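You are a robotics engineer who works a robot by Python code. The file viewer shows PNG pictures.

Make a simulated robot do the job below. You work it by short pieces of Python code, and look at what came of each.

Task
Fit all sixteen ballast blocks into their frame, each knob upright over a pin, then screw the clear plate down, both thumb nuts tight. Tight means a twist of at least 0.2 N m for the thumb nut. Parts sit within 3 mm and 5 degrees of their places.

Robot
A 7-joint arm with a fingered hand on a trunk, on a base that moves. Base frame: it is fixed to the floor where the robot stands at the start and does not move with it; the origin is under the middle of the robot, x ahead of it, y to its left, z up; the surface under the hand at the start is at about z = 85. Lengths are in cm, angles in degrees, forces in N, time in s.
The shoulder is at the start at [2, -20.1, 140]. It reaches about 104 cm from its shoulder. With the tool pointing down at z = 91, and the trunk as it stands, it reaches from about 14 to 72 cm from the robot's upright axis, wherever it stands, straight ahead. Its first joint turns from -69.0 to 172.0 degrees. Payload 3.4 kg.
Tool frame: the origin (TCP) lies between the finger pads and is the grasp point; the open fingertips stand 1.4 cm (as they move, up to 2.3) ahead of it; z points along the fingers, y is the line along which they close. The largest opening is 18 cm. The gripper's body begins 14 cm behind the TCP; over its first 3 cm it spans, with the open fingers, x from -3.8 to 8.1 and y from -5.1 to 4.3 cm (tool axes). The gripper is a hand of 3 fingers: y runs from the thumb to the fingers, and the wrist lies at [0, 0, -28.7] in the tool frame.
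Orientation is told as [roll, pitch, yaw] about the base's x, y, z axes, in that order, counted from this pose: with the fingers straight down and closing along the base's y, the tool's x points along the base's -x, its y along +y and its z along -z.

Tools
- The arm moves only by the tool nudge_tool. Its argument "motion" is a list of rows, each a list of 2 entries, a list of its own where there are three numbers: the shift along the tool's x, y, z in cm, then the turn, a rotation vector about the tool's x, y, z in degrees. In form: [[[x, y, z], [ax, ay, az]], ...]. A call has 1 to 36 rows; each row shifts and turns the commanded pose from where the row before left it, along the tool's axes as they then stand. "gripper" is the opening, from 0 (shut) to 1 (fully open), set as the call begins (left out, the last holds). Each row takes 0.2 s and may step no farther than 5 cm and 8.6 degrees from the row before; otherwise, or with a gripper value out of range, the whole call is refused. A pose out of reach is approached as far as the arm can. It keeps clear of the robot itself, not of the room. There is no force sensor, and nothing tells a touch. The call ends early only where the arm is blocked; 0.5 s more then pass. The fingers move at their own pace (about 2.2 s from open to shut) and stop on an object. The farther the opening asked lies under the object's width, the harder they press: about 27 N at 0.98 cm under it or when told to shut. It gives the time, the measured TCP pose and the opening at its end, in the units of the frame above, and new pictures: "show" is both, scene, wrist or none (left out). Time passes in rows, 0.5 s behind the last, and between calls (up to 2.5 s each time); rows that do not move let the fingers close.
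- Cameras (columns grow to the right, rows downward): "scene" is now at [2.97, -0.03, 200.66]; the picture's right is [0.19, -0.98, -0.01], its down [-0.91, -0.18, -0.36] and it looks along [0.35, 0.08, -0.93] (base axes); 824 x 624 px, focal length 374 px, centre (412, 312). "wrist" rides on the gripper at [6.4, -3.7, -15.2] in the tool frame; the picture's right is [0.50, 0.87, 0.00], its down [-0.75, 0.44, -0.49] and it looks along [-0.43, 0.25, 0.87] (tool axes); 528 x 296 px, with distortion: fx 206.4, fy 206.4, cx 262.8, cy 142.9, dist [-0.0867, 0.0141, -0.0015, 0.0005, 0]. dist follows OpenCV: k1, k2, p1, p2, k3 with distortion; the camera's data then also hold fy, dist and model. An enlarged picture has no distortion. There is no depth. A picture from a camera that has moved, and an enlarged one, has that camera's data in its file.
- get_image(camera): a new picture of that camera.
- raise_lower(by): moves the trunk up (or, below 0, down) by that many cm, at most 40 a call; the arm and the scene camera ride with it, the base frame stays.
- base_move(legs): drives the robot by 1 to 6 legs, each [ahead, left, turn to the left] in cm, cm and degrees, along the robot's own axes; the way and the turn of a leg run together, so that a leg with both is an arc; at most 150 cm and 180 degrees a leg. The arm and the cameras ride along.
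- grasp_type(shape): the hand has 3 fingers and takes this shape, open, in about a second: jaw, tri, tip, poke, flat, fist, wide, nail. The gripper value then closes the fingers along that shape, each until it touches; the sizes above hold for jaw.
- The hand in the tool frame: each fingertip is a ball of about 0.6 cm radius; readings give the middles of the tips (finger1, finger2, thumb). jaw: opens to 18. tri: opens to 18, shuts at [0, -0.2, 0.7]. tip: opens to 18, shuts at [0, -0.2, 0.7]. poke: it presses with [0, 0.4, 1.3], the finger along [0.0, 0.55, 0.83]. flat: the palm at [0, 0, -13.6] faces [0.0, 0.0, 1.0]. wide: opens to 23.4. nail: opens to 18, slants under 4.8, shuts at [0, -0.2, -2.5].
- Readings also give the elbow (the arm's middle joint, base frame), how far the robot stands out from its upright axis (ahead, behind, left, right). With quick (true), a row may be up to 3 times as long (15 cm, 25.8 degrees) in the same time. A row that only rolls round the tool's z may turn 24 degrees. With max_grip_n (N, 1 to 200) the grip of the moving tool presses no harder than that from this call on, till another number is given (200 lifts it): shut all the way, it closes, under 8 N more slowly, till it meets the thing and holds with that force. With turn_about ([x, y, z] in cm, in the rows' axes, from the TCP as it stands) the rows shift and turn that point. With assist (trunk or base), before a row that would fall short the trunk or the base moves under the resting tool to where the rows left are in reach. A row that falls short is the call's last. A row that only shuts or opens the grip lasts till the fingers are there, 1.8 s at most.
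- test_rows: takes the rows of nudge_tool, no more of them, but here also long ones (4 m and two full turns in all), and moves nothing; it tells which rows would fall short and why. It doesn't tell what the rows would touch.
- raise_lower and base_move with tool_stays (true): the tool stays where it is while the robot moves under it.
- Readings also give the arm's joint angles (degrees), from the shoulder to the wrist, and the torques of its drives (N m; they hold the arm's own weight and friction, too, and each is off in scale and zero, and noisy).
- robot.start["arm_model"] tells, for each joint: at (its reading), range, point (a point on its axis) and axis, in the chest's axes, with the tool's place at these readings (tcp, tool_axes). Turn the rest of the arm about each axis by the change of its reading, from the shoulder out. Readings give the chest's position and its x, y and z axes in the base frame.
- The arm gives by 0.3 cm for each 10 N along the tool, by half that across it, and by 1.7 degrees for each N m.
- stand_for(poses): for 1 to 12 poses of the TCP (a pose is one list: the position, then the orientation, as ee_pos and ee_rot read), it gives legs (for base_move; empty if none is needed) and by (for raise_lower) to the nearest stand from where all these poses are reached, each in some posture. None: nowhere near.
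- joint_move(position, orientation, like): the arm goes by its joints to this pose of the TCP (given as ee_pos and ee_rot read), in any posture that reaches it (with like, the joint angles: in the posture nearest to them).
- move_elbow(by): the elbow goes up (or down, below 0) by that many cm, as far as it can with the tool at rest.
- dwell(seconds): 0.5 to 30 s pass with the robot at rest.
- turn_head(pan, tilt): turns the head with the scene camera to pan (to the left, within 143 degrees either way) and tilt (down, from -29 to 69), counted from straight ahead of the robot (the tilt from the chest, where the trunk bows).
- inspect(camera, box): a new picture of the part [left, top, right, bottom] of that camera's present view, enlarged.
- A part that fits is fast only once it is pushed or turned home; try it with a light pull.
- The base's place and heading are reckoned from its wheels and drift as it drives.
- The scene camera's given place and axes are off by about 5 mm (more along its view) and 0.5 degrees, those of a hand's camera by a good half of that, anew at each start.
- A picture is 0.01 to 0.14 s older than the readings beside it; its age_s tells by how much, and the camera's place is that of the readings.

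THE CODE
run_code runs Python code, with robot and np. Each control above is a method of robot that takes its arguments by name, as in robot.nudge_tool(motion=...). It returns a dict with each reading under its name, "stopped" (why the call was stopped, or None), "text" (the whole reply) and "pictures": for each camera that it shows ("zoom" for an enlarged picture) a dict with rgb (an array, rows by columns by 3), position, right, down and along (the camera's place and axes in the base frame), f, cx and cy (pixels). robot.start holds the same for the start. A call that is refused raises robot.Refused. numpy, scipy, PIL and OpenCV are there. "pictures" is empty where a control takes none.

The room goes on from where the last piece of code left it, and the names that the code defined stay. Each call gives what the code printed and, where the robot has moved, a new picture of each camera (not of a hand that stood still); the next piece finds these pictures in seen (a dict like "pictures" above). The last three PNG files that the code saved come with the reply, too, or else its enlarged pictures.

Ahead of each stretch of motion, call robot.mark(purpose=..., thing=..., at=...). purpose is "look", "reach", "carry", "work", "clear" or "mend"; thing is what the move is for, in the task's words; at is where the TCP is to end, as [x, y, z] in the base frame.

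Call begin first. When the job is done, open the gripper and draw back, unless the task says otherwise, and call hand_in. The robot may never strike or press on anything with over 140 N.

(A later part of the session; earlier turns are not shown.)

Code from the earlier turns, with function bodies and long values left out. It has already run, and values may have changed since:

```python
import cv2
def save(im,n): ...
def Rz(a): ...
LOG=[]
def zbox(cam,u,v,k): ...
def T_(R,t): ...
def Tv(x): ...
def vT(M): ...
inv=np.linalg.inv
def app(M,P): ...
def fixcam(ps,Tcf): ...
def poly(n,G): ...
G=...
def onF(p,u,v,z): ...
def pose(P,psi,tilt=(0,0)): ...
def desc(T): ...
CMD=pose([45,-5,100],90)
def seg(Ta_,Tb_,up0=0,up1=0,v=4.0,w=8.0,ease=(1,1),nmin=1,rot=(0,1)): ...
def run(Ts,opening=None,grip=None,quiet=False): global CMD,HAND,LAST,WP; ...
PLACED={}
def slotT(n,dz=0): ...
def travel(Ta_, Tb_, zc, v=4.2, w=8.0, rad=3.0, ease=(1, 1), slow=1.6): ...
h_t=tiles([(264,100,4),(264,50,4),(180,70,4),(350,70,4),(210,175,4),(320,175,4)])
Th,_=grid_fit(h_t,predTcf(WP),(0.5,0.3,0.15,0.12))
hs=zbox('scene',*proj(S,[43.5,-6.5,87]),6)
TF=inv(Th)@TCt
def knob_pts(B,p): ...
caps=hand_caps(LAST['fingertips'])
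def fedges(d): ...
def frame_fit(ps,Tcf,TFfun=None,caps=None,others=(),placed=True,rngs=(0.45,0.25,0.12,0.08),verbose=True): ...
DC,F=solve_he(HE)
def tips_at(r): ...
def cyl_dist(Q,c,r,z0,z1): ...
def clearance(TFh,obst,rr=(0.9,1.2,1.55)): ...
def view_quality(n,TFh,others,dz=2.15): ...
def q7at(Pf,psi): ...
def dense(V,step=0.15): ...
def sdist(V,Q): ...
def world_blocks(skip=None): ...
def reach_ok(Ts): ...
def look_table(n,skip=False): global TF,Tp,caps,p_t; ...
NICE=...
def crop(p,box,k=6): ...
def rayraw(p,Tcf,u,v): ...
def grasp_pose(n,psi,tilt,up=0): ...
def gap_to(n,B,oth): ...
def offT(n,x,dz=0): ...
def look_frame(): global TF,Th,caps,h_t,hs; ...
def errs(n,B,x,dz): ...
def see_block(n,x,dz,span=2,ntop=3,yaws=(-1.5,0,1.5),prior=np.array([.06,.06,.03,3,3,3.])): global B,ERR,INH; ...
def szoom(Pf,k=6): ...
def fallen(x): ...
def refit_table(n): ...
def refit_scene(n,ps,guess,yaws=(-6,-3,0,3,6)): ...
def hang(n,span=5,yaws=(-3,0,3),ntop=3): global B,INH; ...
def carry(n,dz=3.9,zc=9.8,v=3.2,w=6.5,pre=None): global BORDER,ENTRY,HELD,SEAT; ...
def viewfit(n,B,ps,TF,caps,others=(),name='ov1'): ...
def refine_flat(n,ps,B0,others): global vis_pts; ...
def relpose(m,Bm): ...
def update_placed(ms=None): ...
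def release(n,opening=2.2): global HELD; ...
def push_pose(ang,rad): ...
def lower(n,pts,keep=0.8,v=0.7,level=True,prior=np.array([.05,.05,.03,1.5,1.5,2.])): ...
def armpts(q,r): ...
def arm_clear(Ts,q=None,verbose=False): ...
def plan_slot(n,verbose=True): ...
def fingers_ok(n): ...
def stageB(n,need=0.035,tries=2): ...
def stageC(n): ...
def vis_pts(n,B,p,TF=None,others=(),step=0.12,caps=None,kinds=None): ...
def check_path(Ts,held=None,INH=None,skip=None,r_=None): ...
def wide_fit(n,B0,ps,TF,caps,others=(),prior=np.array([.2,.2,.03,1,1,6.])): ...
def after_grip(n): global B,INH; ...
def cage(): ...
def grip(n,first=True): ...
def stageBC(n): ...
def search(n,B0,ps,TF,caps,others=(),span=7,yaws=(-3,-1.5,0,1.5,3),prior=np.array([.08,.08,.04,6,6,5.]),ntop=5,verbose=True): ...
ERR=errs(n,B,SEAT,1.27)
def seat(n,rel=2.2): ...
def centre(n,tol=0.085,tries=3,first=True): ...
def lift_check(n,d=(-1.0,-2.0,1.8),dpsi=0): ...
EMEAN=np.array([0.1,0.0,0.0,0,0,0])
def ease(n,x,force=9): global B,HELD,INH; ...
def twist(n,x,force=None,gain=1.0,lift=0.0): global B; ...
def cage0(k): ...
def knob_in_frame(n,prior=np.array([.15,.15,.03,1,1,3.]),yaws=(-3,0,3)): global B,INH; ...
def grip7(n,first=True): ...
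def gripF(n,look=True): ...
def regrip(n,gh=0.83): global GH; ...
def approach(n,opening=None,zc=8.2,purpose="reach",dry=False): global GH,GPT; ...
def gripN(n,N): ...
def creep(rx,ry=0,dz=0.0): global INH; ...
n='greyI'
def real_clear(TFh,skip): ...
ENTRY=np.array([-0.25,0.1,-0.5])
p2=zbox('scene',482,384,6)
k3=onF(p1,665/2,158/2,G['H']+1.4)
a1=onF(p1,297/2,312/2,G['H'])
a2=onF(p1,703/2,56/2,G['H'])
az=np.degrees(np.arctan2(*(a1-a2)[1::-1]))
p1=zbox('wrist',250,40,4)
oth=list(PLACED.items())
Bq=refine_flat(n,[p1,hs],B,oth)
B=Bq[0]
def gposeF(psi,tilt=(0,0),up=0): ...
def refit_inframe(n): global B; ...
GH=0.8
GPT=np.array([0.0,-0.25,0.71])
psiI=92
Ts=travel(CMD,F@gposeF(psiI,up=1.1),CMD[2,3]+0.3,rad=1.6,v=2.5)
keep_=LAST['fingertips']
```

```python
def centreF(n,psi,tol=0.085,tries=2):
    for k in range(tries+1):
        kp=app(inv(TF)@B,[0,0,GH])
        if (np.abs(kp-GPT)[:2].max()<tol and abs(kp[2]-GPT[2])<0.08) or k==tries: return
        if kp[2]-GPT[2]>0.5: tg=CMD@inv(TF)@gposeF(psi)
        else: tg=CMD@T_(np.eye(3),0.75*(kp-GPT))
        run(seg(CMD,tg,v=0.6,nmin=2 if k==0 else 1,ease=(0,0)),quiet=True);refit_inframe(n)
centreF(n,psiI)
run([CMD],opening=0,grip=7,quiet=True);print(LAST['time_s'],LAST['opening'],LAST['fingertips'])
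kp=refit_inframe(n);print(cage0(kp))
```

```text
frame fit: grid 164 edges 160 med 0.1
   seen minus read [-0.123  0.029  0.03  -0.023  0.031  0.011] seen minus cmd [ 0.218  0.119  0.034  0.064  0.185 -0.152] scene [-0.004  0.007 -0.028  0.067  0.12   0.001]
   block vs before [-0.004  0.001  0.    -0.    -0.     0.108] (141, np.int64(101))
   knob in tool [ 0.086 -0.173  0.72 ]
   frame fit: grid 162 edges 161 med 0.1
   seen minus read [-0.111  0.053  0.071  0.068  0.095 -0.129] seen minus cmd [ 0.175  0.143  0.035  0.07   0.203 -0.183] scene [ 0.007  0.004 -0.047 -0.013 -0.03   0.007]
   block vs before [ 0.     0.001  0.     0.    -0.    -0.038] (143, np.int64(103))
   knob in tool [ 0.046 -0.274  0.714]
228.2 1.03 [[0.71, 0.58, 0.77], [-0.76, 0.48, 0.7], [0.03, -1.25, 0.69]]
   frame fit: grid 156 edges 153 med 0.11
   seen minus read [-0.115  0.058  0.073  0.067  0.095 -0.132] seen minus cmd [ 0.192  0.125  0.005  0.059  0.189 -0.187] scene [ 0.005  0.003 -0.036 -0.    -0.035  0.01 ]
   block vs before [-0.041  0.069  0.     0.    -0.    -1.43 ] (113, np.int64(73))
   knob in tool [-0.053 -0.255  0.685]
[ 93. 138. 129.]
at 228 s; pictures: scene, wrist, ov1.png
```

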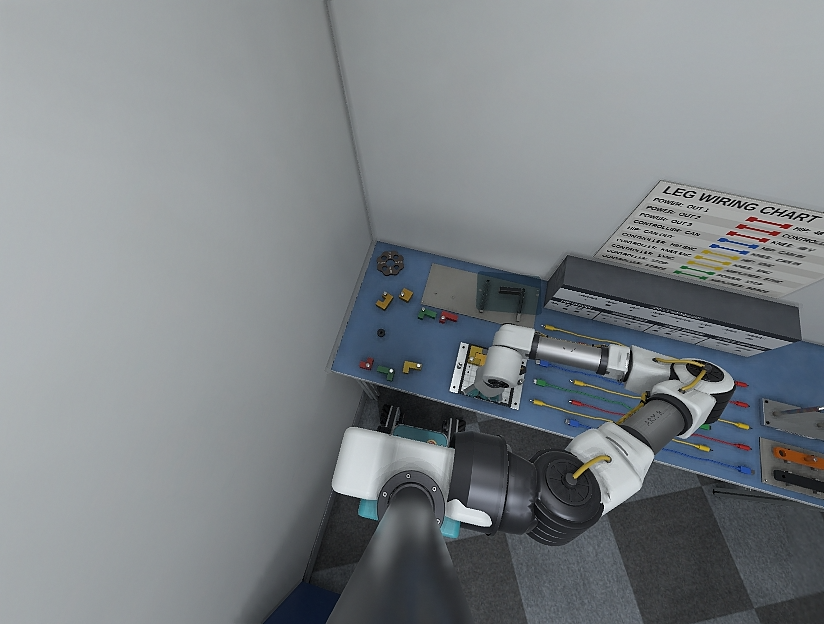

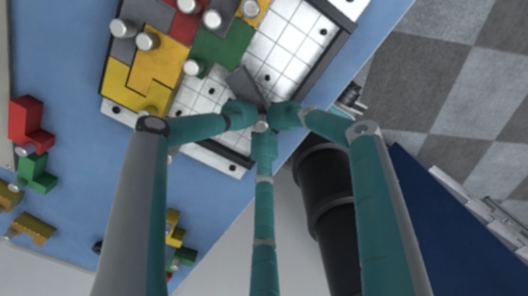

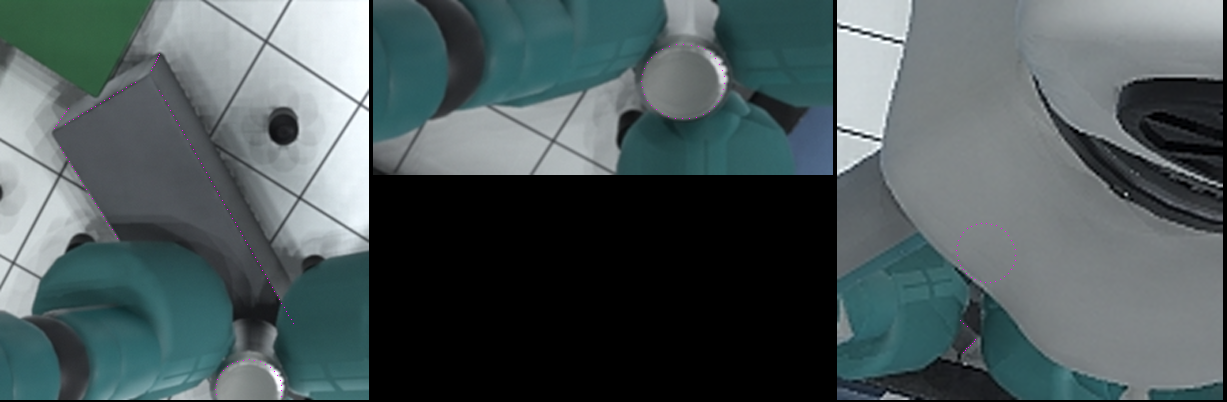

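```python
run([CMD],opening=0,grip=16,quiet=True);print(LAST['time_s'],LAST['opening'],LAST['fingertips'])
kp=refit_inframe(n);print(cage0(kp));assert cage0(kp).max()<146
INH=inv(TF)@B;HELD=True
robot.mark(purpose="carry",thing=NICE[n]+" ballast block",at=[float(x) for x in (F@slotT(n)@inv(INH))[:3,3]])
d0=desc(CMD);Ts=[pose(d0[:3]+d,d0[3]+a,d0[4:]) for d,a in [((-0.05,0.02,0.25),0),((-0.1,0.06,0.7),0),((-0.1,0.2,1.15),-1),((-0.05,0.45,1.4),-3)]]
run(Ts,quiet=True);print(LAST['time_s'],LAST['opening'],LAST['fingertips'])
see_block(n,ENTRY,1.4,span=5,ntop=3,yaws=(-3,0,3),prior=np.array([.12,.12,.05,5,5,4.]));print('   grip point',app(INH,[0,0,GH]),'axis in tool',np.degrees(INH[:2,2]),cage())
```

```text
229.0 1.02 [[0.65, 0.4, 0.77], [-0.72, 0.54, 0.63], [0.01, -1.16, 0.47]]
   frame fit: grid 154 edges 151 med 0.1
   seen minus read [-0.112  0.056  0.072  0.074  0.109 -0.135] seen minus cmd [ 0.17   0.133  0.005  0.069  0.201 -0.172] scene [ 0.003  0.002 -0.036  0.001 -0.035  0.012]
   block vs before [-0.043  0.007 -0.     0.     0.    -0.301] (109, np.int64(80))
   knob in tool [-0.073 -0.245  0.685]
[ 94. 140. 126.]
230.5 1.02 [[0.65, 0.4, 0.77], [-0.72, 0.54, 0.63], [0.01, -1.16, 0.47]]
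   frame fit: grid 151 edges 157 med 0.12
   seen minus read [-0.004  0.036  0.062  0.062  0.068 -0.169] seen minus cmd [ 0.13   0.093  0.012  0.363  0.026 -0.184] scene [ 0.002  0.001 -0.039 -0.018 -0.05   0.008]
     fit [ 0.016 -0.003 -0.029  0.913  0.176 -0.778] 128 95 75
     fit [ 0.034 -0.023  0.037  1.013  2.848 -0.246] 138 117 98
     fit [ 0.019  0.045 -0.005 -5.421  0.183 -0.302] 130 90 59
   foot err [-6.587 -3.803  0.048] rot [ 2.958  0.623 58.125] bottom z 1.22 1.5 gaps {'greenZ': 0.5} wall 0.13
   grip point [-0.036 -0.262  0.647] axis in tool [ 1.99  -1.889] 142.4897175094278
at 230 s; pictures: scene, wrist, ov1.png
```

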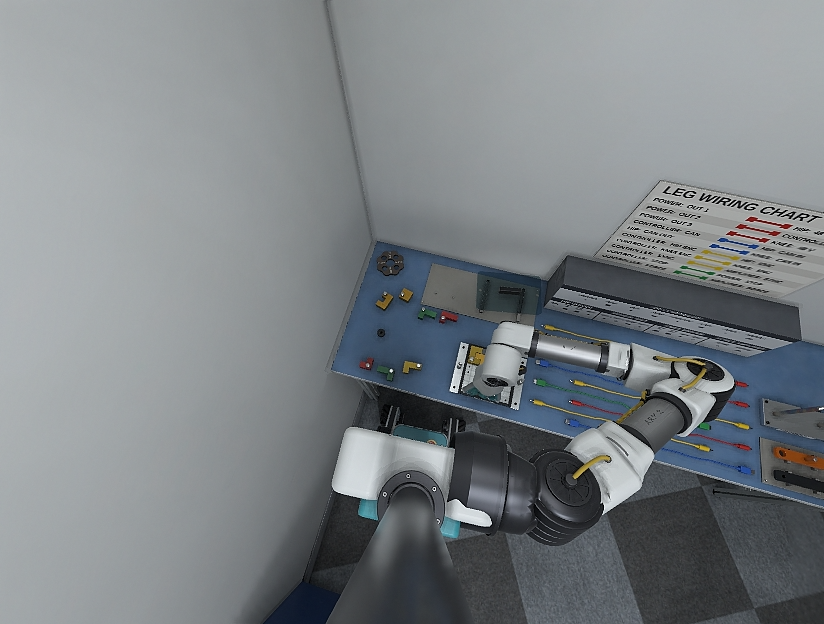

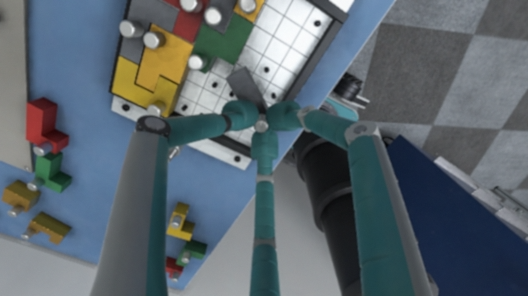

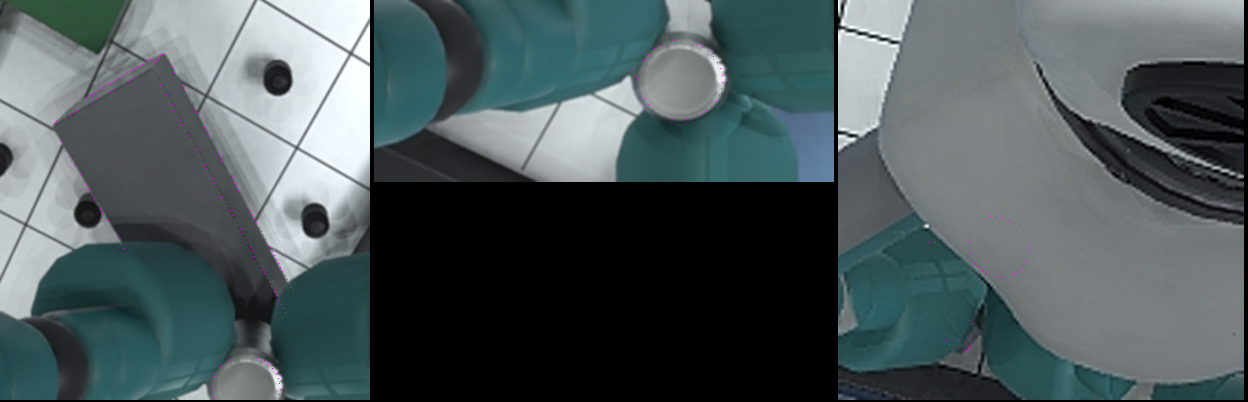

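```python
SEAT,_,BORDER=plan_slot(n);ENTRY=np.array([-0.4,0.12,-1.0])
e0=desc(TF)-desc(inv(F)@CMD);a=desc(inv(F)@CMD);b=desc(offT(n,ENTRY,1.4)@inv(INH))-0.5*e0-0.5*EMEAN;print(a,b)
def lowpath(c,N=12,pw=1.0):
    wt=np.minimum(1,np.minimum((np.arange(N)+1)/3,(N-np.arange(N))/4));us=np.cumsum(wt)/wt.sum();Ts=[]
    for u in us:
        d=a+(b-a)*u;d[:2]=(1-u)**2*a[:2]+2*u*(1-u)*np.array(c)+u*u*b[:2];d[3]=a[3]+(b[3]-a[3])*min(1,u*pw);Ts.append(F@pose(d[:3],d[3],d[4:]))
    return Ts
oth=list(PLACED.items());e=T_(np.eye(3),e0[:3])
for c,pw in [((-3.5,5.6),1.0),((-3,6.0),1.0),((-3,5.6),1.1),((-2.5,5.6),1.15)]:
    Ts=lowpath(c,13,pw);print(c,pw,[round(min(list(gap_to(n,e@inv(F)@T@INH,oth)[0].values())),2) for T in Ts],[min(real_clear(e@inv(F)@T,n)) for T in Ts],check_path(Ts))
```

```text
seat [-0.05 -0.    0.  ] ({'greenZ': 0.16, 'yelP': 0.05, 'yelU': 0.13}, 0.09) entry [-0.225  0.075  0.   ] ({'greenZ': 0.24, 'yelP': 0.23, 'yelU': 0.3}, 0.01)
[-6.239  2.363  4.837 88.94   0.162  0.197] [ 0.229  6.61   4.79  30.487 -2.654  0.841]
   path: 13 rows; clearance block 9.00  fingers 0.35 post@10 left wall 36.2 back wall 31.7
(-3.5, 5.6) 1.0 [np.float64(0.38), np.float64(0.33), np.float64(0.3), np.float64(0.34), np.float64(0.42), np.float64(0.15), np.float64(-0.1), np.float64(-0.12), np.float64(-0.05), np.float64(0.07), np.float64(0.19), np.float64(0.29), np.float64(0.32)] [np.float64(4.27), np.float64(4.09), np.float64(3.85), np.float64(3.66), np.float64(3.51), np.float64(3.12), np.float64(2.25), np.float64(1.44), np.float64(0.77), np.float64(0.35), np.float64(0.35), np.float64(0.49), np.float64(0.6)] (np.float64(0.35103548540258034), np.float64(31.715808963316086))
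   path: 13 rows; clearance block 9.00  fingers 0.30 post@10 left wall 36.1 back wall 31.7
(-3, 6.0) 1.0 [np.float64(0.37), np.float64(0.3), np.float64(0.27), np.float64(0.43), np.float64(0.19), np.float64(-0.04), np.float64(-0.05), np.float64(-0.02), np.float64(0.05), np.float64(0.15), np.float64(0.24), np.float64(0.3), np.float64(0.32)] [np.float64(4.25), np.float64(4.05), np.float64(3.8), np.float64(3.62), np.float64(3.49), np.float64(2.83), np.float64(1.97), np.float64(1.2), np.float64(0.6), np.float64(0.27), np.float64(0.33), np.float64(0.49), np.float64(0.6)] (np.float64(0.30275330622813035), np.float64(31.71580896331608))
   path: 13 rows; clearance block 9.00  fingers 0.44 post@10 left wall 36.2 back wall 31.7
(-3, 5.6) 1.1 [np.float64(0.35), np.float64(0.26), np.float64(0.2), np.float64(0.23), np.float64(0.31), np.float64(0.07), np.float64(-0.13), np.float64(-0.23), np.float64(-0.13), np.float64(0.03), np.float64(0.17), np.float64(0.27), np.float64(0.32)] [np.float64(4.24), np.float64(4.02), np.float64(3.73), np.float64(3.51), np.float64(3.35), np.float64(2.83), np.float64(1.97), np.float64(1.23), np.float64(0.66), np.float64(0.41), np.float64(0.47), np.float64(0.54), np.float64(0.6)] (np.float64(0.4400312015281259), np.float64(31.71580896331608))
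   path: 13 rows; clearance block 9.00  fingers 0.50 post@10 left wall 36.2 back wall 31.7
(-2.5, 5.6) 1.15 [np.float64(0.33), np.float64(0.19), np.float64(0.09), np.float64(0.17), np.float64(0.14), np.float64(-0.09), np.float64(-0.26), np.float64(-0.31), np.float64(-0.17), np.float64(0.01), np.float64(0.17), np.float64(0.27), np.float64(0.32)] [np.float64(4.22), np.float64(3.95), np.float64(3.62), np.float64(3.37), np.float64(3.21), np.float64(2.59), np.float64(1.76), np.float64(1.08), np.float64(0.62), np.float64(0.47), np.float64(0.5), np.float64(0.55), np.float64(0.6)] (np.float64(0.5042843184970632), np.float64(31.71580896331608))
at 230 s; pictures: none, as the robot has not moved
```

```python
ENTRY=np.array([-0.27,0.1,-0.5]);b=desc(offT(n,ENTRY,2.5)@inv(INH))-0.5*e0-0.5*EMEAN
N=13;wt=np.minimum(1,np.minimum((np.arange(N)+1)/3,(N-np.arange(N))/4));us=np.cumsum(wt)/wt.sum();Ts=[];c=np.array([-3.5,5.4])
for u in us:
    d=a+(b-a)*u;d[:2]=(1-u)**2*a[:2]+2*u*(1-u)*c+u*u*b[:2];d[2]=a[2]+(b[2]-a[2])*(1-(1-min(1,u/0.45))**2);Ts.append(F@pose(d[:3],d[3],d[4:]))
cc=check_path(Ts,n,INH);print([round(min(list(gap_to(n,e@inv(F)@T@INH,oth)[0].values())),2) for T in Ts],[round(float(app(e@inv(F)@T@INH,[4.4,0,-G['H']])[2]),2) for T in Ts])
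assert cc[0]>0.25 and reach_ok(Ts)
run(Ts);see_block(n,ENTRY,2.5,span=4,ntop=4,yaws=(-3,-1.5,0,1.5,3),prior=np.array([.1,.1,.05,4,4,4.]));print('   grip point',app(INH,[0,0,GH]),'axis in tool',np.degrees(INH[:2,2]),cage());fingers_ok(n)
```

```text
path: 13 rows; clearance block 0.29 greenZ@8 fingers 1.00 post@10 left wall 36.2 back wall 31.6
[np.float64(0.37), np.float64(0.3), np.float64(0.25), np.float64(0.26), np.float64(0.39), np.float64(0.11), np.float64(-0.17), np.float64(-0.23), np.float64(-0.15), np.float64(-0.01), np.float64(0.14), np.float64(0.25), np.float64(0.3)] [1.37, 1.63, 1.95, 2.17, 2.31, 2.36, 2.38, 2.41, 2.44, 2.46, 2.49, 2.5, 2.51]
t 233.5 open 0.01 cmd [44.047  0.292 91.711 31.219 -2.667  0.778] hand-cmd [ 0.164 -0.049  0.077  0.288 -0.319  0.164]
   q [63.0, 43.2, -90.7, 119.8, -116.4, 86.6, 140.9] tq [16.37, 2.11, 8.17, 3.49, 0.79, 0.09, 0.14] tips [[0.28, 0.15, 0.78], [-0.42, 0.22, 0.74], [-0.04, -0.34, 0.6]] trunk 3.7
   frame fit: grid 125 edges 147 med 0.15
   seen minus read [-0.056  0.038 -0.044  0.011 -0.092  0.086] seen minus cmd [ 0.111 -0.01   0.033  0.286 -0.409  0.297] scene [ 0.006  0.008 -0.042  0.015 -0.106  0.007]
     fit [-0.016  0.036 -0.026 -1.609 -0.245  0.377] 123 73 43
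     fit [-0.017  0.051 -0.004 -1.502  4.678 -3.983] 118 44 -15
     fit [-0.018  0.051 -0.009 -0.61   4.6   -4.01 ] 123 53 -3
     fit [-0.04   0.001 -0.004 -3.322  3.373 -3.199] 118 50 -2
     fit [-0.001  0.053  0.011 -0.513  5.032 -3.089] 110 39 -17
   foot err [-0.069 -0.077  0.003] rot [-0.669  2.     0.47 ] bottom z 2.46 2.58 gaps {'greenZ': 0.19, 'yelP': 0.34, 'yelU': 0.42} wall 0.06
   grip point [-0.076 -0.267  0.671] axis in tool [ 0.49 -2.52] 170.77987547685706
   finger clearance at the seat (ball, pad) [ 0.44 -0.05] at entry [ 0.62 -0.12]
at 234 s; pictures: scene, wrist, ov1.png
```

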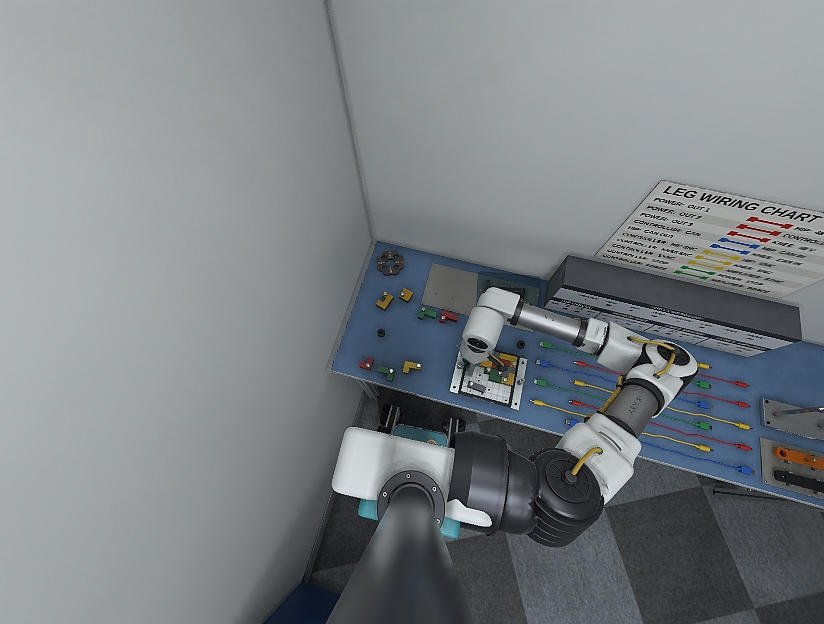

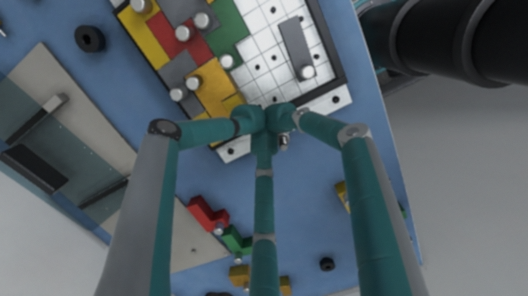

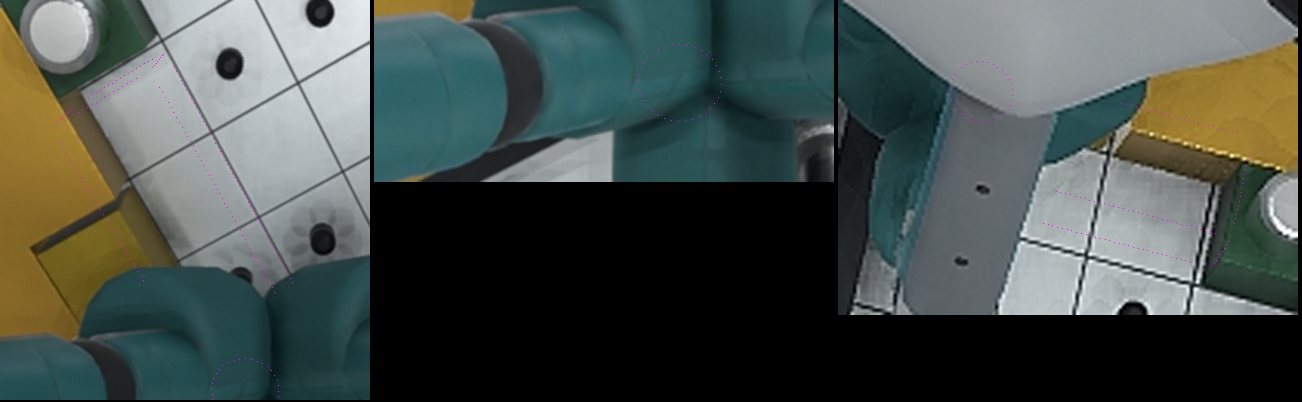

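```python
HELD=False
p1=zbox('wrist',300,50,4);fixcam([p1],Th)
k3=onF(WP if False else p1,*((np.array([308,71.5])-[300,50])*4+[264,148]),G['H']+1.4);print(k3)
B=T_(Rz(-80),[*k3[:2],G['H']]);oth=list(PLACED.items());best=None
for yw in (-86,-83,-80,-77,-74):
    for dx in (-.2,0,.2):
        for dy in (-.2,0,.2):
            Bq=refine_flat(n,[p1,hs],T_(Rz(yw),[k3[0]+dx,k3[1]+dy,G['H']]),oth)
            if best is None or Bq[2]>best[2]: best=Bq
B=best[0];print(B[:3,3],np.degrees(np.arctan2(B[1,0],B[0,0])),best[1:])
look_frame();p1=zbox('wrist',300,50,4);fixcam([p1],Th);viewfit(n,B,[p1,hs],TF,caps,oth);update_placed();save(hs['rgb'],'b')
```

```text
[-4.878  4.791  3.358]
[-5.015  4.8    1.958] -86.90097579424676 (114, np.int64(53), array([0.01 , 0.011, 0.002, 0.02 , 0.02 , 0.307]))
   frame fit: grid 132 edges 147 med 0.16
   seen minus read [-0.057  0.038 -0.044  0.011 -0.093  0.079] seen minus cmd [ 0.11  -0.009  0.032  0.286 -0.41   0.29 ] scene [ 0.005  0.008 -0.039  0.019 -0.104  0.009]
    greenZ [-0.045 -0.074 -0.141] 266 213
    yelL1 [0.076 0.014 0.487] 185 185
    redS [ 0.076 -0.065  0.458] 177 126
    greyS [ 0.029 -0.169 -0.072] 113 74
    goldV [ 0.038 -0.066  0.297] 88 88
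    yelP [-0.095 -0.01  -0.391] 186 167
    greyL [-0.008  0.08   0.53 ] 98 68
    yelU [-0.013  0.072 -0.053] 38 28
at 234 s; pictures: ov1.png, b.png
```

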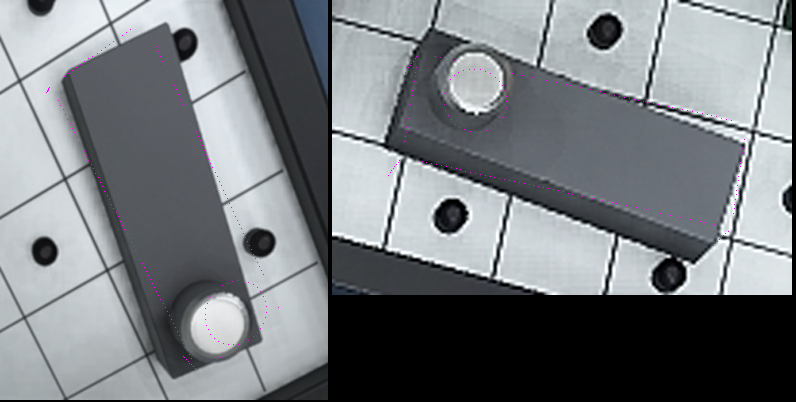

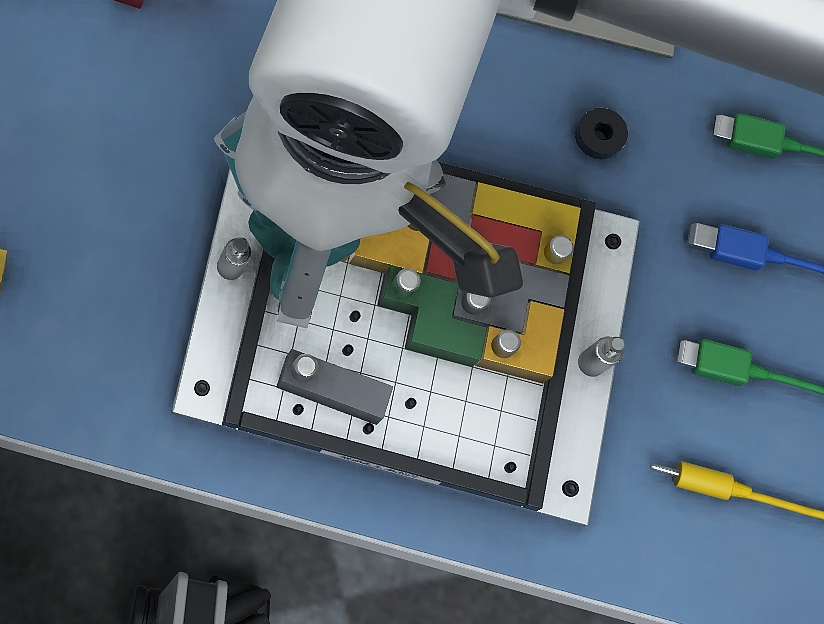

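```python
best=None
for yw in (-101,-98,-95,-92):
    for dx in (-.1,.1,.3):
        for dy in (-.1,.1):
            Bq=refine_flat(n,[p1,hs],T_(Rz(yw),[k3[0]+dx,k3[1]+dy,G['H']]),oth)
            if best is None or Bq[2]>best[2]: best=Bq
B=best[0];print(B[:3,3],np.degrees(np.arctan2(B[1,0],B[0,0])),best[1:]);viewfit(n,B,[p1,hs],TF,caps,oth)
for r in LOG[-40:]: print(r['time_s'],r['opening'],r['fingertips'],r['joint torques'])
```

```text
[-4.677  4.85   1.958] -95.65326664403993 (183, np.int64(157), array([0.005, 0.006, 0.002, 0.02 , 0.02 , 0.147]))
161.2 2.72 [[1.6, 1.0, 0.68], [-1.74, 1.03, 0.72], [0.01, -1.99, 0.67]] [18.68, -0.7, 8.31, 2.66, 0.66, -0.1, 0.08]
161.5 2.79 [[1.67, 1.01, 0.67], [-1.74, 1.03, 0.72], [0.01, -1.99, 0.67]] [18.74, -0.32, 8.28, 2.48, 0.75, -0.07, 0.04]
162.8 1.31 [[0.67, 0.43, 0.71], [-1.13, 0.75, 0.76], [-0.02, -1.45, 0.66]] [18.43, -0.15, 7.98, 2.8, 0.87, 0.01, 0.07]
164.4 2.69 [[1.58, 0.93, 0.65], [-1.72, 1.02, 0.68], [0.07, -1.95, 0.64]] [18.51, 0.86, 7.92, 2.78, 0.65, -0.03, 0.11]
165.1 2.69 [[1.58, 0.93, 0.65], [-1.72, 1.02, 0.68], [0.07, -1.95, 0.64]] [19.29, 0.25, 8.11, 2.65, 0.7, -0.03, 0.06]
165.6 2.69 [[1.58, 0.93, 0.65], [-1.72, 1.02, 0.68], [0.07, -1.95, 0.64]] [18.29, 0.11, 7.87, 2.06, 0.62, -0.21, 0.04]
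167.0 1.14 [[0.82, 0.54, 0.75], [-0.76, 0.32, 0.7], [-0.01, -1.32, 0.75]] [18.58, -0.66, 8.46, 2.9, 0.73, -0.25, 0.03]
167.7 0.98 [[0.82, 0.54, 0.75], [-0.6, 0.41, 0.71], [0.02, -1.18, 0.71]] [19.17, -0.12, 8.23, 2.71, 0.88, -0.16, 0.06]
169.1 1.05 [[0.74, 0.44, 0.68], [-0.6, 0.41, 0.71], [0.04, -1.07, 0.7]] [19.93, 0.4, 8.76, 2.84, 0.99, 0.01, 0.03]
173.8 1.02 [[0.74, 0.44, 0.68], [-0.6, 0.41, 0.71], [0.04, -1.07, 0.7]] [16.65, 2.39, 8.97, 2.21, 0.87, -0.09, 0.09]
174.9 1.06 [[0.7, 0.41, 0.74], [-0.6, 0.41, 0.71], [0.08, -1.24, 0.65]] [16.65, 2.36, 8.88, 2.61, 0.82, -0.04, 0.08]
176.2 1.06 [[0.7, 0.41, 0.74], [-0.6, 0.41, 0.71], [0.08, -1.24, 0.65]] [16.66, 2.26, 8.27, 3.35, 0.93, 0.09, 0.11]
177.6 1.05 [[0.7, 0.41, 0.74], [-0.65, 0.28, 0.78], [0.08, -1.24, 0.65]] [16.54, 2.77, 8.4, 2.92, 0.86, -0.14, 0.07]
179.0 2.11 [[1.53, 0.87, 0.72], [-1.55, 0.84, 0.71], [0.01, -1.73, 0.66]] [16.99, 2.33, 7.7, 2.63, 0.75, 0.04, 0.11]
182.7 2.16 [[1.53, 0.87, 0.72], [-1.55, 0.84, 0.71], [-0.03, -1.88, 0.68]] [16.47, -4.22, 8.74, 3.13, 0.7, -0.25, 0.12]
183.5 2.62 [[1.73, 1.01, 0.75], [-1.63, 1.02, 0.68], [0.02, -2.02, 0.77]] [16.57, -4.82, 8.75, 2.66, 0.67, -0.23, 0.0]
184.9 0.83 [[0.91, 0.49, 0.74], [-0.91, 0.49, 0.76], [0.0, -0.95, 0.64]] [16.57, -4.68, 8.77, 3.37, 0.97, 0.06, -0.01]
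185.6 0.83 [[0.87, 0.46, 0.59], [-0.73, 0.45, 0.76], [-0.08, -0.89, 0.71]] [16.99, -4.63, 9.34, 2.91, 0.93, -0.08, -0.01]
186.2 0.75 [[0.87, 0.46, 0.59], [-0.73, 0.45, 0.76], [-0.08, -0.89, 0.71]] [17.01, -5.3, 9.33, 2.93, 0.86, -0.13, 0.08]
187.5 0.75 [[0.75, 0.45, 0.61], [-0.73, 0.45, 0.76], [-0.08, -0.89, 0.71]] [18.35, -3.79, 9.87, 3.11, 0.96, -0.22, 0.06]
192.2 0.81 [[0.6, 0.28, 0.53], [-0.89, 0.51, 0.71], [-0.08, -0.89, 0.71]] [15.51, 2.67, 7.93, 4.19, 0.57, -0.11, 0.02]
193.5 0.8 [[0.69, 0.39, 0.56], [-0.89, 0.51, 0.71], [-0.08, -0.89, 0.71]] [14.9, 2.23, 7.63, 4.94, 0.44, -0.05, 0.05]
194.3 0.81 [[0.63, 0.26, 0.45], [-0.89, 0.51, 0.71], [-0.08, -0.89, 0.71]] [15.66, 2.32, 7.17, 4.27, 0.6, -0.02, 0.1]
195.6 0.8 [[0.62, 0.41, 0.46], [-0.89, 0.51, 0.71], [-0.08, -0.89, 0.71]] [14.68, 3.0, 7.91, 4.61, 0.49, -0.09, 0.01]
197.0 0.79 [[0.55, 0.3, 0.59], [-0.89, 0.51, 0.71], [-0.08, -0.89, 0.71]] [14.87, 3.43, 7.21, 4.48, 0.62, -0.04, 0.05]
198.2 2.25 [[1.49, 0.88, 0.69], [-1.52, 0.89, 0.75], [-0.06, -1.68, 0.76]] [14.11, 2.26, 6.99, 4.35, 0.58, -0.04, 0.12]
201.6 2.26 [[1.51, 0.9, 0.72], [-1.52, 0.89, 0.75], [-0.06, -1.68, 0.76]] [18.86, -3.64, 8.3, 3.12, 0.72, -0.18, 0.09]
202.5 2.73 [[1.66, 0.94, 0.74], [-1.78, 1.05, 0.75], [-0.01, -1.93, 0.74]] [17.99, -3.87, 8.09, 2.77, 0.65, -0.15, 0.15]
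203.9 0.95 [[0.82, 0.48, 0.63], [-0.97, 0.58, 0.63], [-0.04, -0.98, 0.68]] [18.8, -4.68, 8.51, 2.7, 0.84, -0.11, 0.0]
204.6 1.01 [[0.71, 0.4, 0.6], [-0.97, 0.58, 0.63], [-0.03, -0.78, 0.63]] [19.15, -4.45, 9.11, 3.05, 0.91, -0.13, 0.04]
205.9 1.0 [[0.67, 0.55, 0.59], [-0.97, 0.58, 0.63], [-0.03, -0.78, 0.63]] [20.05, -3.47, 9.9, 3.2, 0.9, 0.03, 0.03]
210.1 0.95 [[0.88, 0.28, 0.71], [-0.52, 0.79, 0.53], [-0.03, -0.78, 0.63]] [15.05, 2.25, 7.7, 3.81, 0.84, -0.08, 0.05]
212.0 0.0 [[-1.57, 0.31, 0.09], [-0.06, -1.18, 0.41], [0.04, 0.76, 0.41]] [15.71, 2.81, 7.54, 3.7, 0.73, -0.05, 0.06]
225.4 2.58 [[1.58, 0.96, 0.74], [-1.65, 0.86, 0.74], [0.02, -1.91, 0.7]] [12.9, 2.67, 5.88, 3.9, 0.71, -0.06, 0.1]
226.3 2.58 [[1.58, 0.96, 0.74], [-1.65, 0.86, 0.74], [0.02, -1.91, 0.7]] [12.77, 3.71, 6.04, 3.97, 0.65, -0.17, 0.03]
226.8 2.58 [[1.58, 0.96, 0.74], [-1.65, 0.86, 0.74], [0.02, -1.91, 0.7]] [12.76, 3.64, 6.26, 4.51, 0.67, 0.08, 0.09]
228.2 1.03 [[0.71, 0.58, 0.77], [-0.76, 0.48, 0.7], [0.03, -1.25, 0.69]] [12.65, 2.89, 6.32, 4.97, 0.8, -0.03, 0.06]
229.0 1.02 [[0.65, 0.4, 0.77], [-0.72, 0.54, 0.63], [0.01, -1.16, 0.47]] [13.03, 2.67, 6.51, 4.14, 0.88, -0.05, 0.04]
230.5 1.02 [[0.65, 0.4, 0.77], [-0.72, 0.54, 0.63], [0.01, -1.16, 0.47]] [13.66, 2.69, 6.9, 4.56, 0.96, 0.09, 0.06]
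233.5 0.01 [[0.28, 0.15, 0.78], [-0.42, 0.22, 0.74], [-0.04, -0.34, 0.6]] [16.37, 2.11, 8.17, 3.49, 0.79, 0.09, 0.14]
at 234 s; pictures: ov1.png
```

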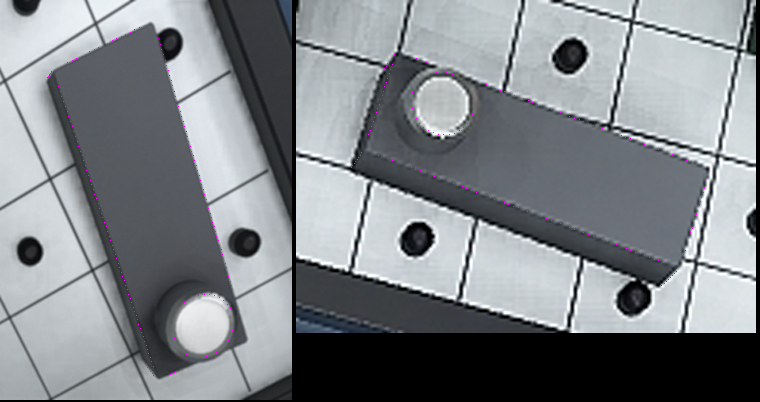

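```python
GH=0.8;GPT=np.array([0.0,-0.12,0.71]);psiI=24.5
Ts=travel(CMD,F@gposeF(psiI,up=1.1),CMD[2,3]+0.3,rad=1.4,v=2.0)
keep_=LAST['fingertips'];LAST['fingertips']=[[1.6,.92,.7],[-1.6,.92,.7],[0,-1.85,.7]];PLACED['greyI']=B;cc=check_path(Ts);del PLACED['greyI'];LAST['fingertips']=keep_
assert cc[0]>0.3 and reach_ok(Ts)
robot.mark(purpose="mend",thing=NICE[n]+" ballast block",at=[float(x) for x in (F@gposeF(psiI))[:3,3]])
run(Ts,opening=2.5);kp=refit_inframe(n)
centreF(n,psiI,tol=0.06,tries=3)
```

```text
path: 6 rows; clearance block 9.00  fingers 0.68 greyI@5 left wall 36.0 back wall 31.8
t 235.1 open 2.57 cmd [38.97  -1.357 90.387 24.732 -0.003 -0.029] hand-cmd [ 0.134  0.087  0.093  0.15  -0.017  0.005]
   q [58.5, 48.6, -92.0, 128.3, -122.6, 83.5, 151.2] tq [12.79, 3.03, 6.53, 4.25, 0.8, -0.14, -0.01] tips [[1.57, 0.93, 0.69], [-1.56, 0.99, 0.66], [0.02, -1.9, 0.64]] trunk 3.7
   frame fit: grid 166 edges 199 med 0.14
   seen minus read [-0.007 -0.004  0.061  0.103  0.056  0.023] seen minus cmd [0.13  0.084 0.153 0.241 0.047 0.073] scene [ 0.008 -0.006 -0.069 -0.074 -0.124  0.004]
   block vs before [-0.022  0.003 -0.    -0.001  0.     0.247] (171, np.int64(124))
   knob in tool [ 0.139 -0.127  1.963]
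   frame fit: grid 166 edges 177 med 0.13
   seen minus read [ 0.096  0.045  0.046  0.082  0.039 -0.034] seen minus cmd [0.198 0.112 0.052 0.264 0.153 0.2  ] scene [ 0.01  -0.004 -0.071 -0.074 -0.116  0.006]
   block vs before [ 0.017 -0.009 -0.     0.     0.     0.198] (169, np.int64(142))
   knob in tool [ 0.09  -0.129  0.608]
   frame fit: grid 160 edges 180 med 0.13
   seen minus read [ 0.03  -0.025  0.033  0.1   -0.054  0.028] seen minus cmd [0.199 0.073 0.058 0.059 0.188 0.243] scene [ 0.004 -0.004 -0.063 -0.068 -0.108  0.007]
   block vs before [-0.    -0.001 -0.    -0.     0.    -0.008] (167, np.int64(136))
   knob in tool [ 0.007 -0.086  0.69 ]
at 237 s; pictures: scene, wrist, ov1.png
```

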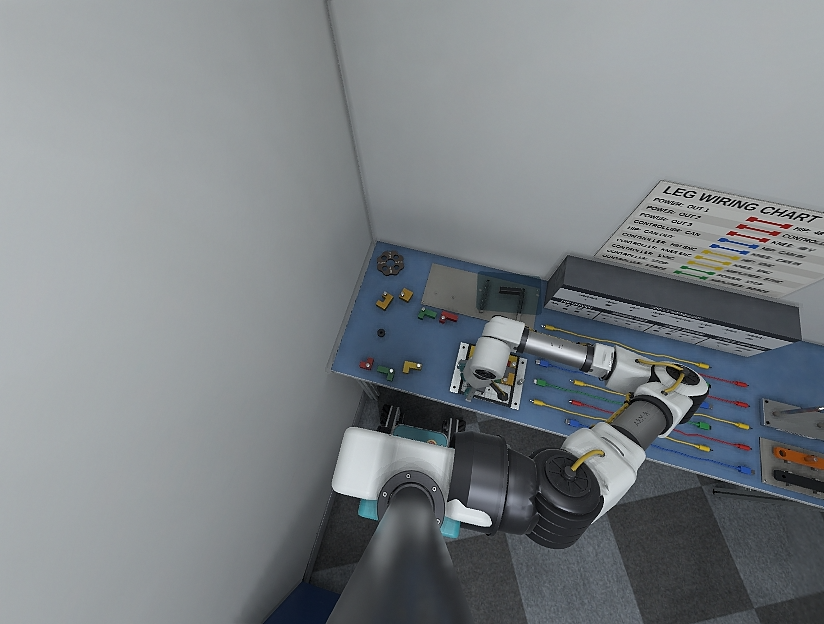

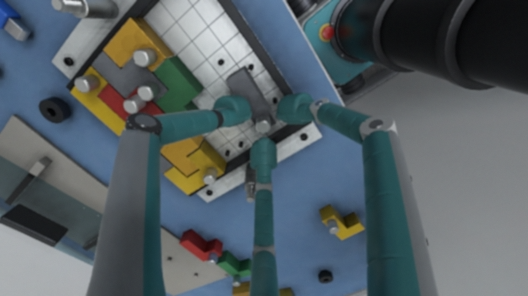

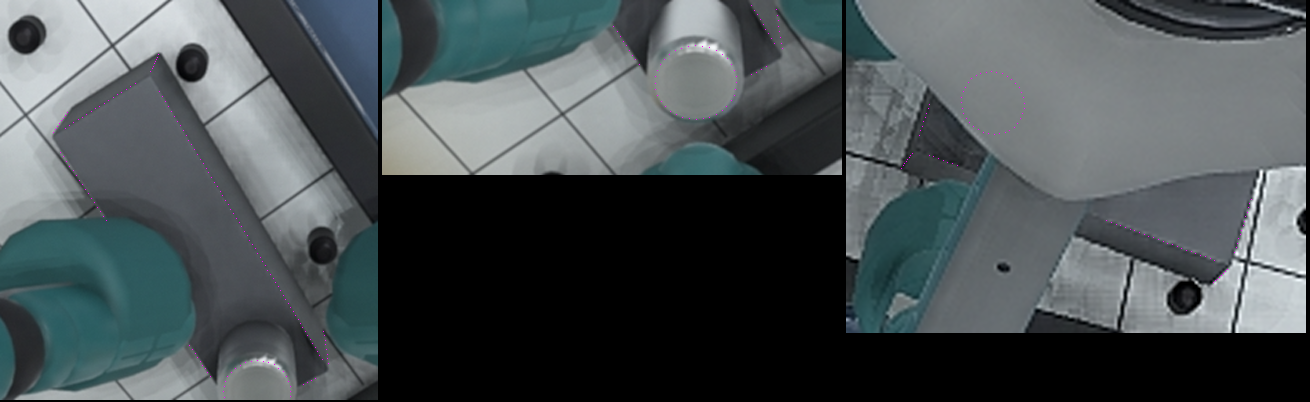

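```python
run([CMD],opening=0,grip=7,quiet=True);print(LAST['time_s'],LAST['opening'],LAST['fingertips'])
kp=refit_inframe(n);print(cage0(kp))
```

```text
238.6 1.09 [[0.8, 0.41, 0.67], [-0.86, 0.6, 0.76], [-0.02, -1.13, 0.74]]
   frame fit: grid 159 edges 181 med 0.13
   seen minus read [ 0.033 -0.024  0.036  0.098 -0.061  0.028] seen minus cmd [0.174 0.034 0.031 0.053 0.181 0.238] scene [ 0.014  0.003 -0.065 -0.074 -0.11   0.006]
   block vs before [ 0.006  0.057  0.     0.001  0.    -0.655] (139, np.int64(112))
   knob in tool [-0.078 -0.094  0.663]
[110. 132. 118.]
at 239 s; pictures: scene, wrist, ov1.png
```

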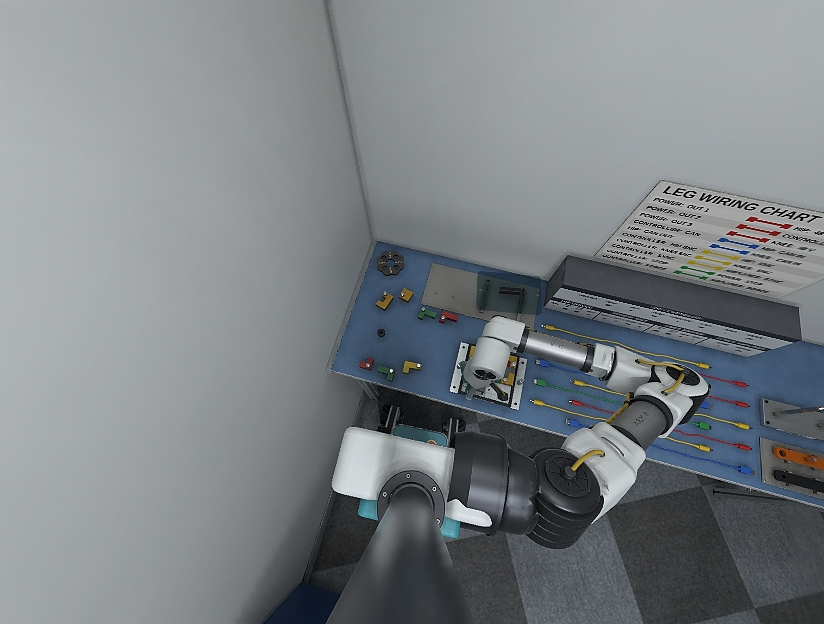

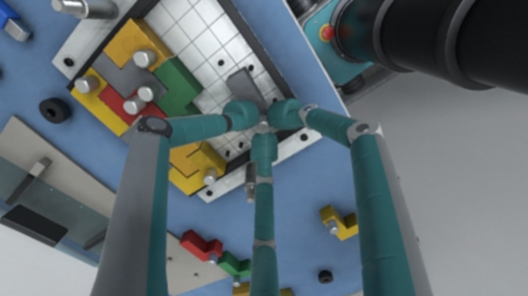

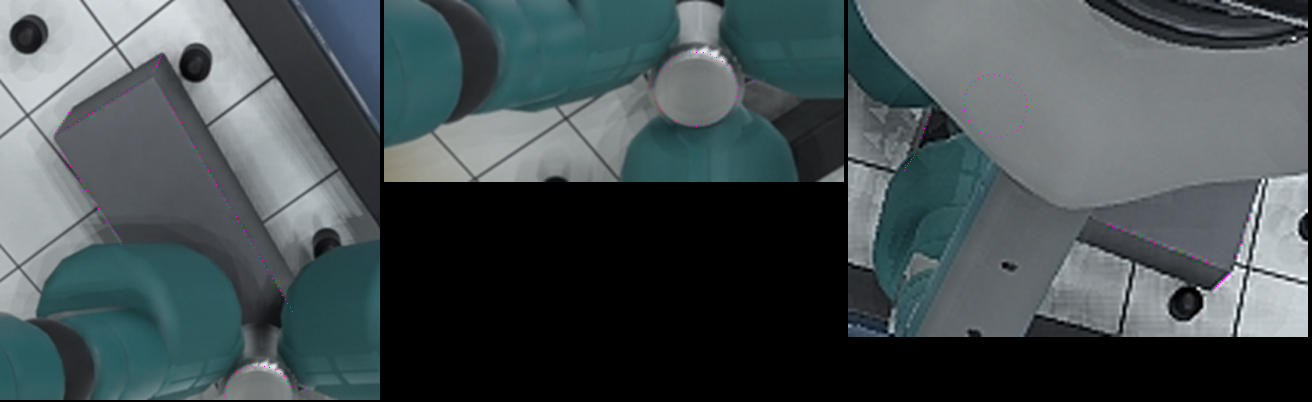

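```python
I0=inv(TF)@B;INH=I0.copy();creep(0.8,3.0);HELD=True;e0=desc(TF)-desc(inv(F)@CMD)
ENTRY=np.array([-0.3,0.13,-1.0]);a=desc(inv(F)@CMD);b=desc(offT(n,ENTRY,1.33)@inv(INH))-0.6*e0-0.4*EMEAN;print(a,b)
ux=[0,0.02,0.12,0.31,0.53,0.73,0.88,0.97,1];uy=[0,0.03,0.17,0.46,0.76,0.96,1.02,1.01,1];uz=[0.25,0.65,0.92,1.03,1.05,1.05,1.02,1,1];ur=[0.05,0.2,0.45,0.7,0.9,1,1,1,1];uw=[0,0.02,0.12,0.3,0.5,0.7,0.87,0.97,1]
Ts=[]
for x_,y_,z_,r_,w_ in zip(ux,uy,uz,ur,uw):
    d=a+(b-a)*np.array([x_,y_,z_,w_,r_,r_]);Ts.append(F@pose(d[:3],d[3],d[4:]))
e=T_(np.eye(3),e0[:3]);oth=list(PLACED.items())
print([round(float(min(list(gap_to(n,e@inv(F)@T@INH,oth)[0].values()))),2) for T in Ts],[round(float(app(e@inv(F)@T@INH,[4.4,0,-G['H']])[2]),2) for T in Ts],[float(min(real_clear(e@inv(F)@T,n))) for T in Ts],[round(float(gap_to(n,e@inv(F)@T@INH,oth)[1]),2) for T in Ts])
cc=check_path(Ts);assert cc[0]>0.25 and reach_ok(Ts)
robot.mark(purpose="carry",thing=NICE[n]+" ballast block",at=[float(x) for x in (F@slotT(n)@inv(INH))[:3,3]])
run(Ts,opening=0,grip=14)
if LAST['opening']>0.4:
    see_block(n,ENTRY,1.33,span=4,ntop=4,yaws=(-6,-3,0,3,6),prior=np.array([.1,.1,.05,4,4,5.]));print('   grip point',app(INH,[0,0,GH]),'axis in tool',np.degrees(INH[:2,2]),cage())
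```

```text
[-4.91   4.863  3.391 24.259 -0.047 -0.073] [ 0.354  6.487  4.731 29.146 -2.975  0.885]
[2.47, 2.37, 1.9, 1.37, 1.25, 0.25, 0.32, 0.31, 0.3] [0.13, 0.7, 1.12, 1.33, 1.4, 1.42, 1.38, 1.35, 1.35] [2.47, 2.65, 2.37, 1.56, 0.69, 0.23, 0.41, 0.71, 0.77] [1.33, 1.39, 1.19, 0.75, 0.28, -0.02, -0.11, -0.09, -0.07]
   path: 9 rows; clearance block 9.00  fingers 0.26 post@5 left wall 36.3 back wall 31.5
t 240.7 open 0.96 cmd [44.045  0.19  90.553 29.378 -2.982  0.844] hand-cmd [ 0.178  0.113 -0.06   0.207  0.077 -0.115]
   q [61.8, 42.9, -91.2, 118.8, -117.9, 85.6, 142.7] tq [16.58, 1.63, 7.79, 3.44, 0.78, 0.02, 0.02] tips [[0.57, 0.42, 0.54], [-0.9, 0.51, 0.71], [-0.01, -0.98, 0.77]] trunk 3.7
   frame fit: grid 172 edges 154 med 0.12
   seen minus read [-0.082 -0.003  0.07  -0.104 -0.1    0.14 ] seen minus cmd [ 0.1    0.112  0.009  0.09  -0.02   0.07 ] scene [-0.     0.009 -0.036  0.023 -0.106  0.01 ]
     fit [-0.007  0.08   0.009 -1.811 -0.045  0.108] 191 162 140
   foot err [-0.047  0.089  0.   ] rot [-0.174  1.736  0.163] bottom z 1.3 1.37 gaps {'greenZ': 0.38, 'yelP': 0.41, 'yelU': 0.42} wall -0.14
   grip point [-0.151 -0.128  0.654] axis in tool [ 0.706 -2.867] 139.8024719320261
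at 241 s; pictures: scene, wrist, ov1.png
```

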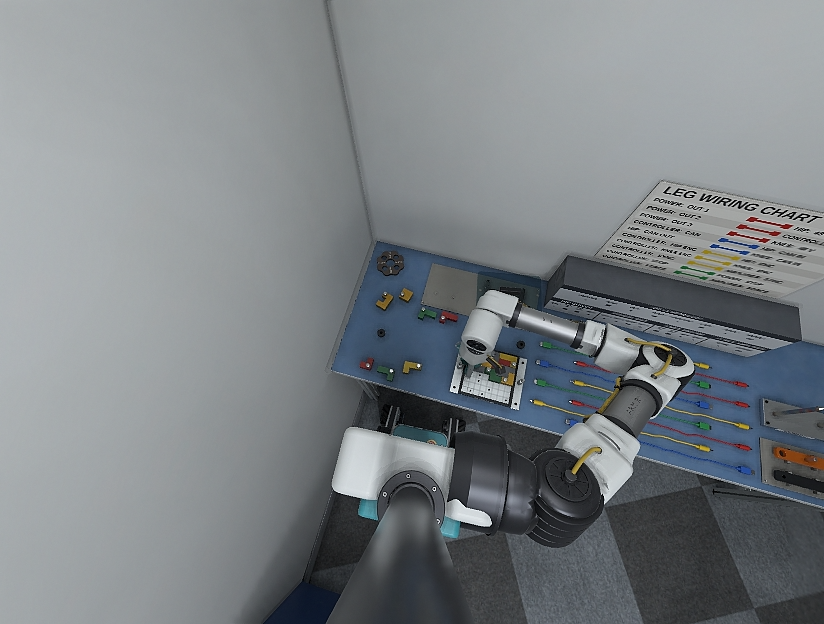

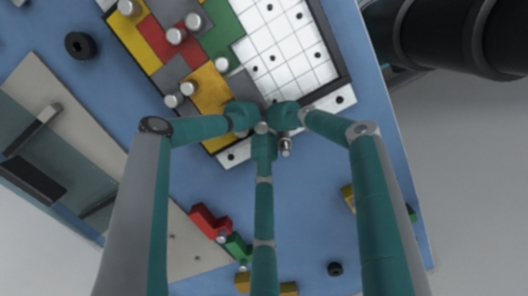

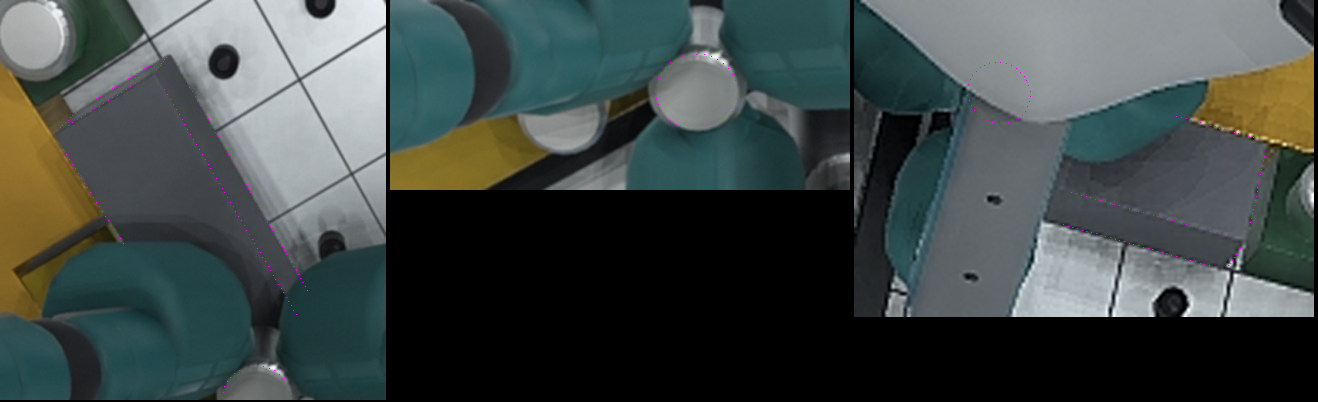

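```python
SEAT=np.array([-0.05,-0.04,0.0])
lower(n,[(SEAT,1.22),(SEAT,-0.04)],v=0.45,level=False,keep=0.9,prior=np.array([.08,.08,.04,2,2,3.]));print(LAST['fingertips'],app(INH,[0,0,GH]))
if ERR[4].mean()<0.13 and np.abs(ERR[0][:2]).max()<0.2: release(n)
else: print('NOT RELEASED')
```

```text
t 241.9 open 0.97 q [60.9, 43.2, -91.7, 117.2, -118.8, 84.1, 140.5] tq [15.7, 2.5, 7.37, 3.6, 0.54, -0.1, 0.07]
   frame fit: grid 171 edges 137 med 0.13
   seen minus read [ 0.101  0.048 -0.04   0.01  -0.104  0.072] seen minus cmd [0.143 0.092 0.073 0.183 0.13  0.16 ] scene [ 0.006  0.002 -0.032  0.013 -0.092  0.004]
     fit [ 0.018  0.016  0.006  0.7   -2.926 -2.141] 134 92 48
     fit [ 0.017  0.015  0.008  0.666 -2.774 -2.095] 134 94 53
   foot err [ 0.083 -0.15   0.075] rot [-2.829  1.162 -1.958] bottom z -0.02 0.27 gaps {'greenZ': -0.05, 'yelP': 0.07, 'yelU': 0.02} wall 0.25
[[0.57, 0.42, 0.54], [-0.9, 0.51, 0.71], [-0.01, -0.98, 0.77]] [-0.155 -0.151  0.647]
released: open 2.23 [[1.55, 0.75, 0.67], [-1.56, 0.94, 0.74], [-0.01, -1.74, 0.79]]
   frame fit: grid 167 edges 156 med 0.12
   seen minus read [ 0.104  0.046 -0.047  0.019 -0.107  0.053] seen minus cmd [0.157 0.104 0.087 0.208 0.1   0.095] scene [ 0.008  0.004 -0.03   0.024 -0.097  0.01 ]
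    greenZ [-0.042 -0.061 -0.441] 251 211
    yelL1 [0.077 0.011 0.522] 193 193
    redS [ 0.103 -0.066  1.476] 181 114
    greyS [ 0.026 -0.173 -0.037] 104 72
    goldV [ 0.037 -0.067  0.304] 88 88
    yelP [-0.098 -0.022 -0.861] 93 90
    greyL [ 0.007  0.075 -0.001] 71 62
    yelU [ 0.007  0.084 -0.352] 176 167
    greyI [ 0.043 -0.01  -1.834] 181 139
at 243 s; pictures: scene, wrist, ov1.png
```

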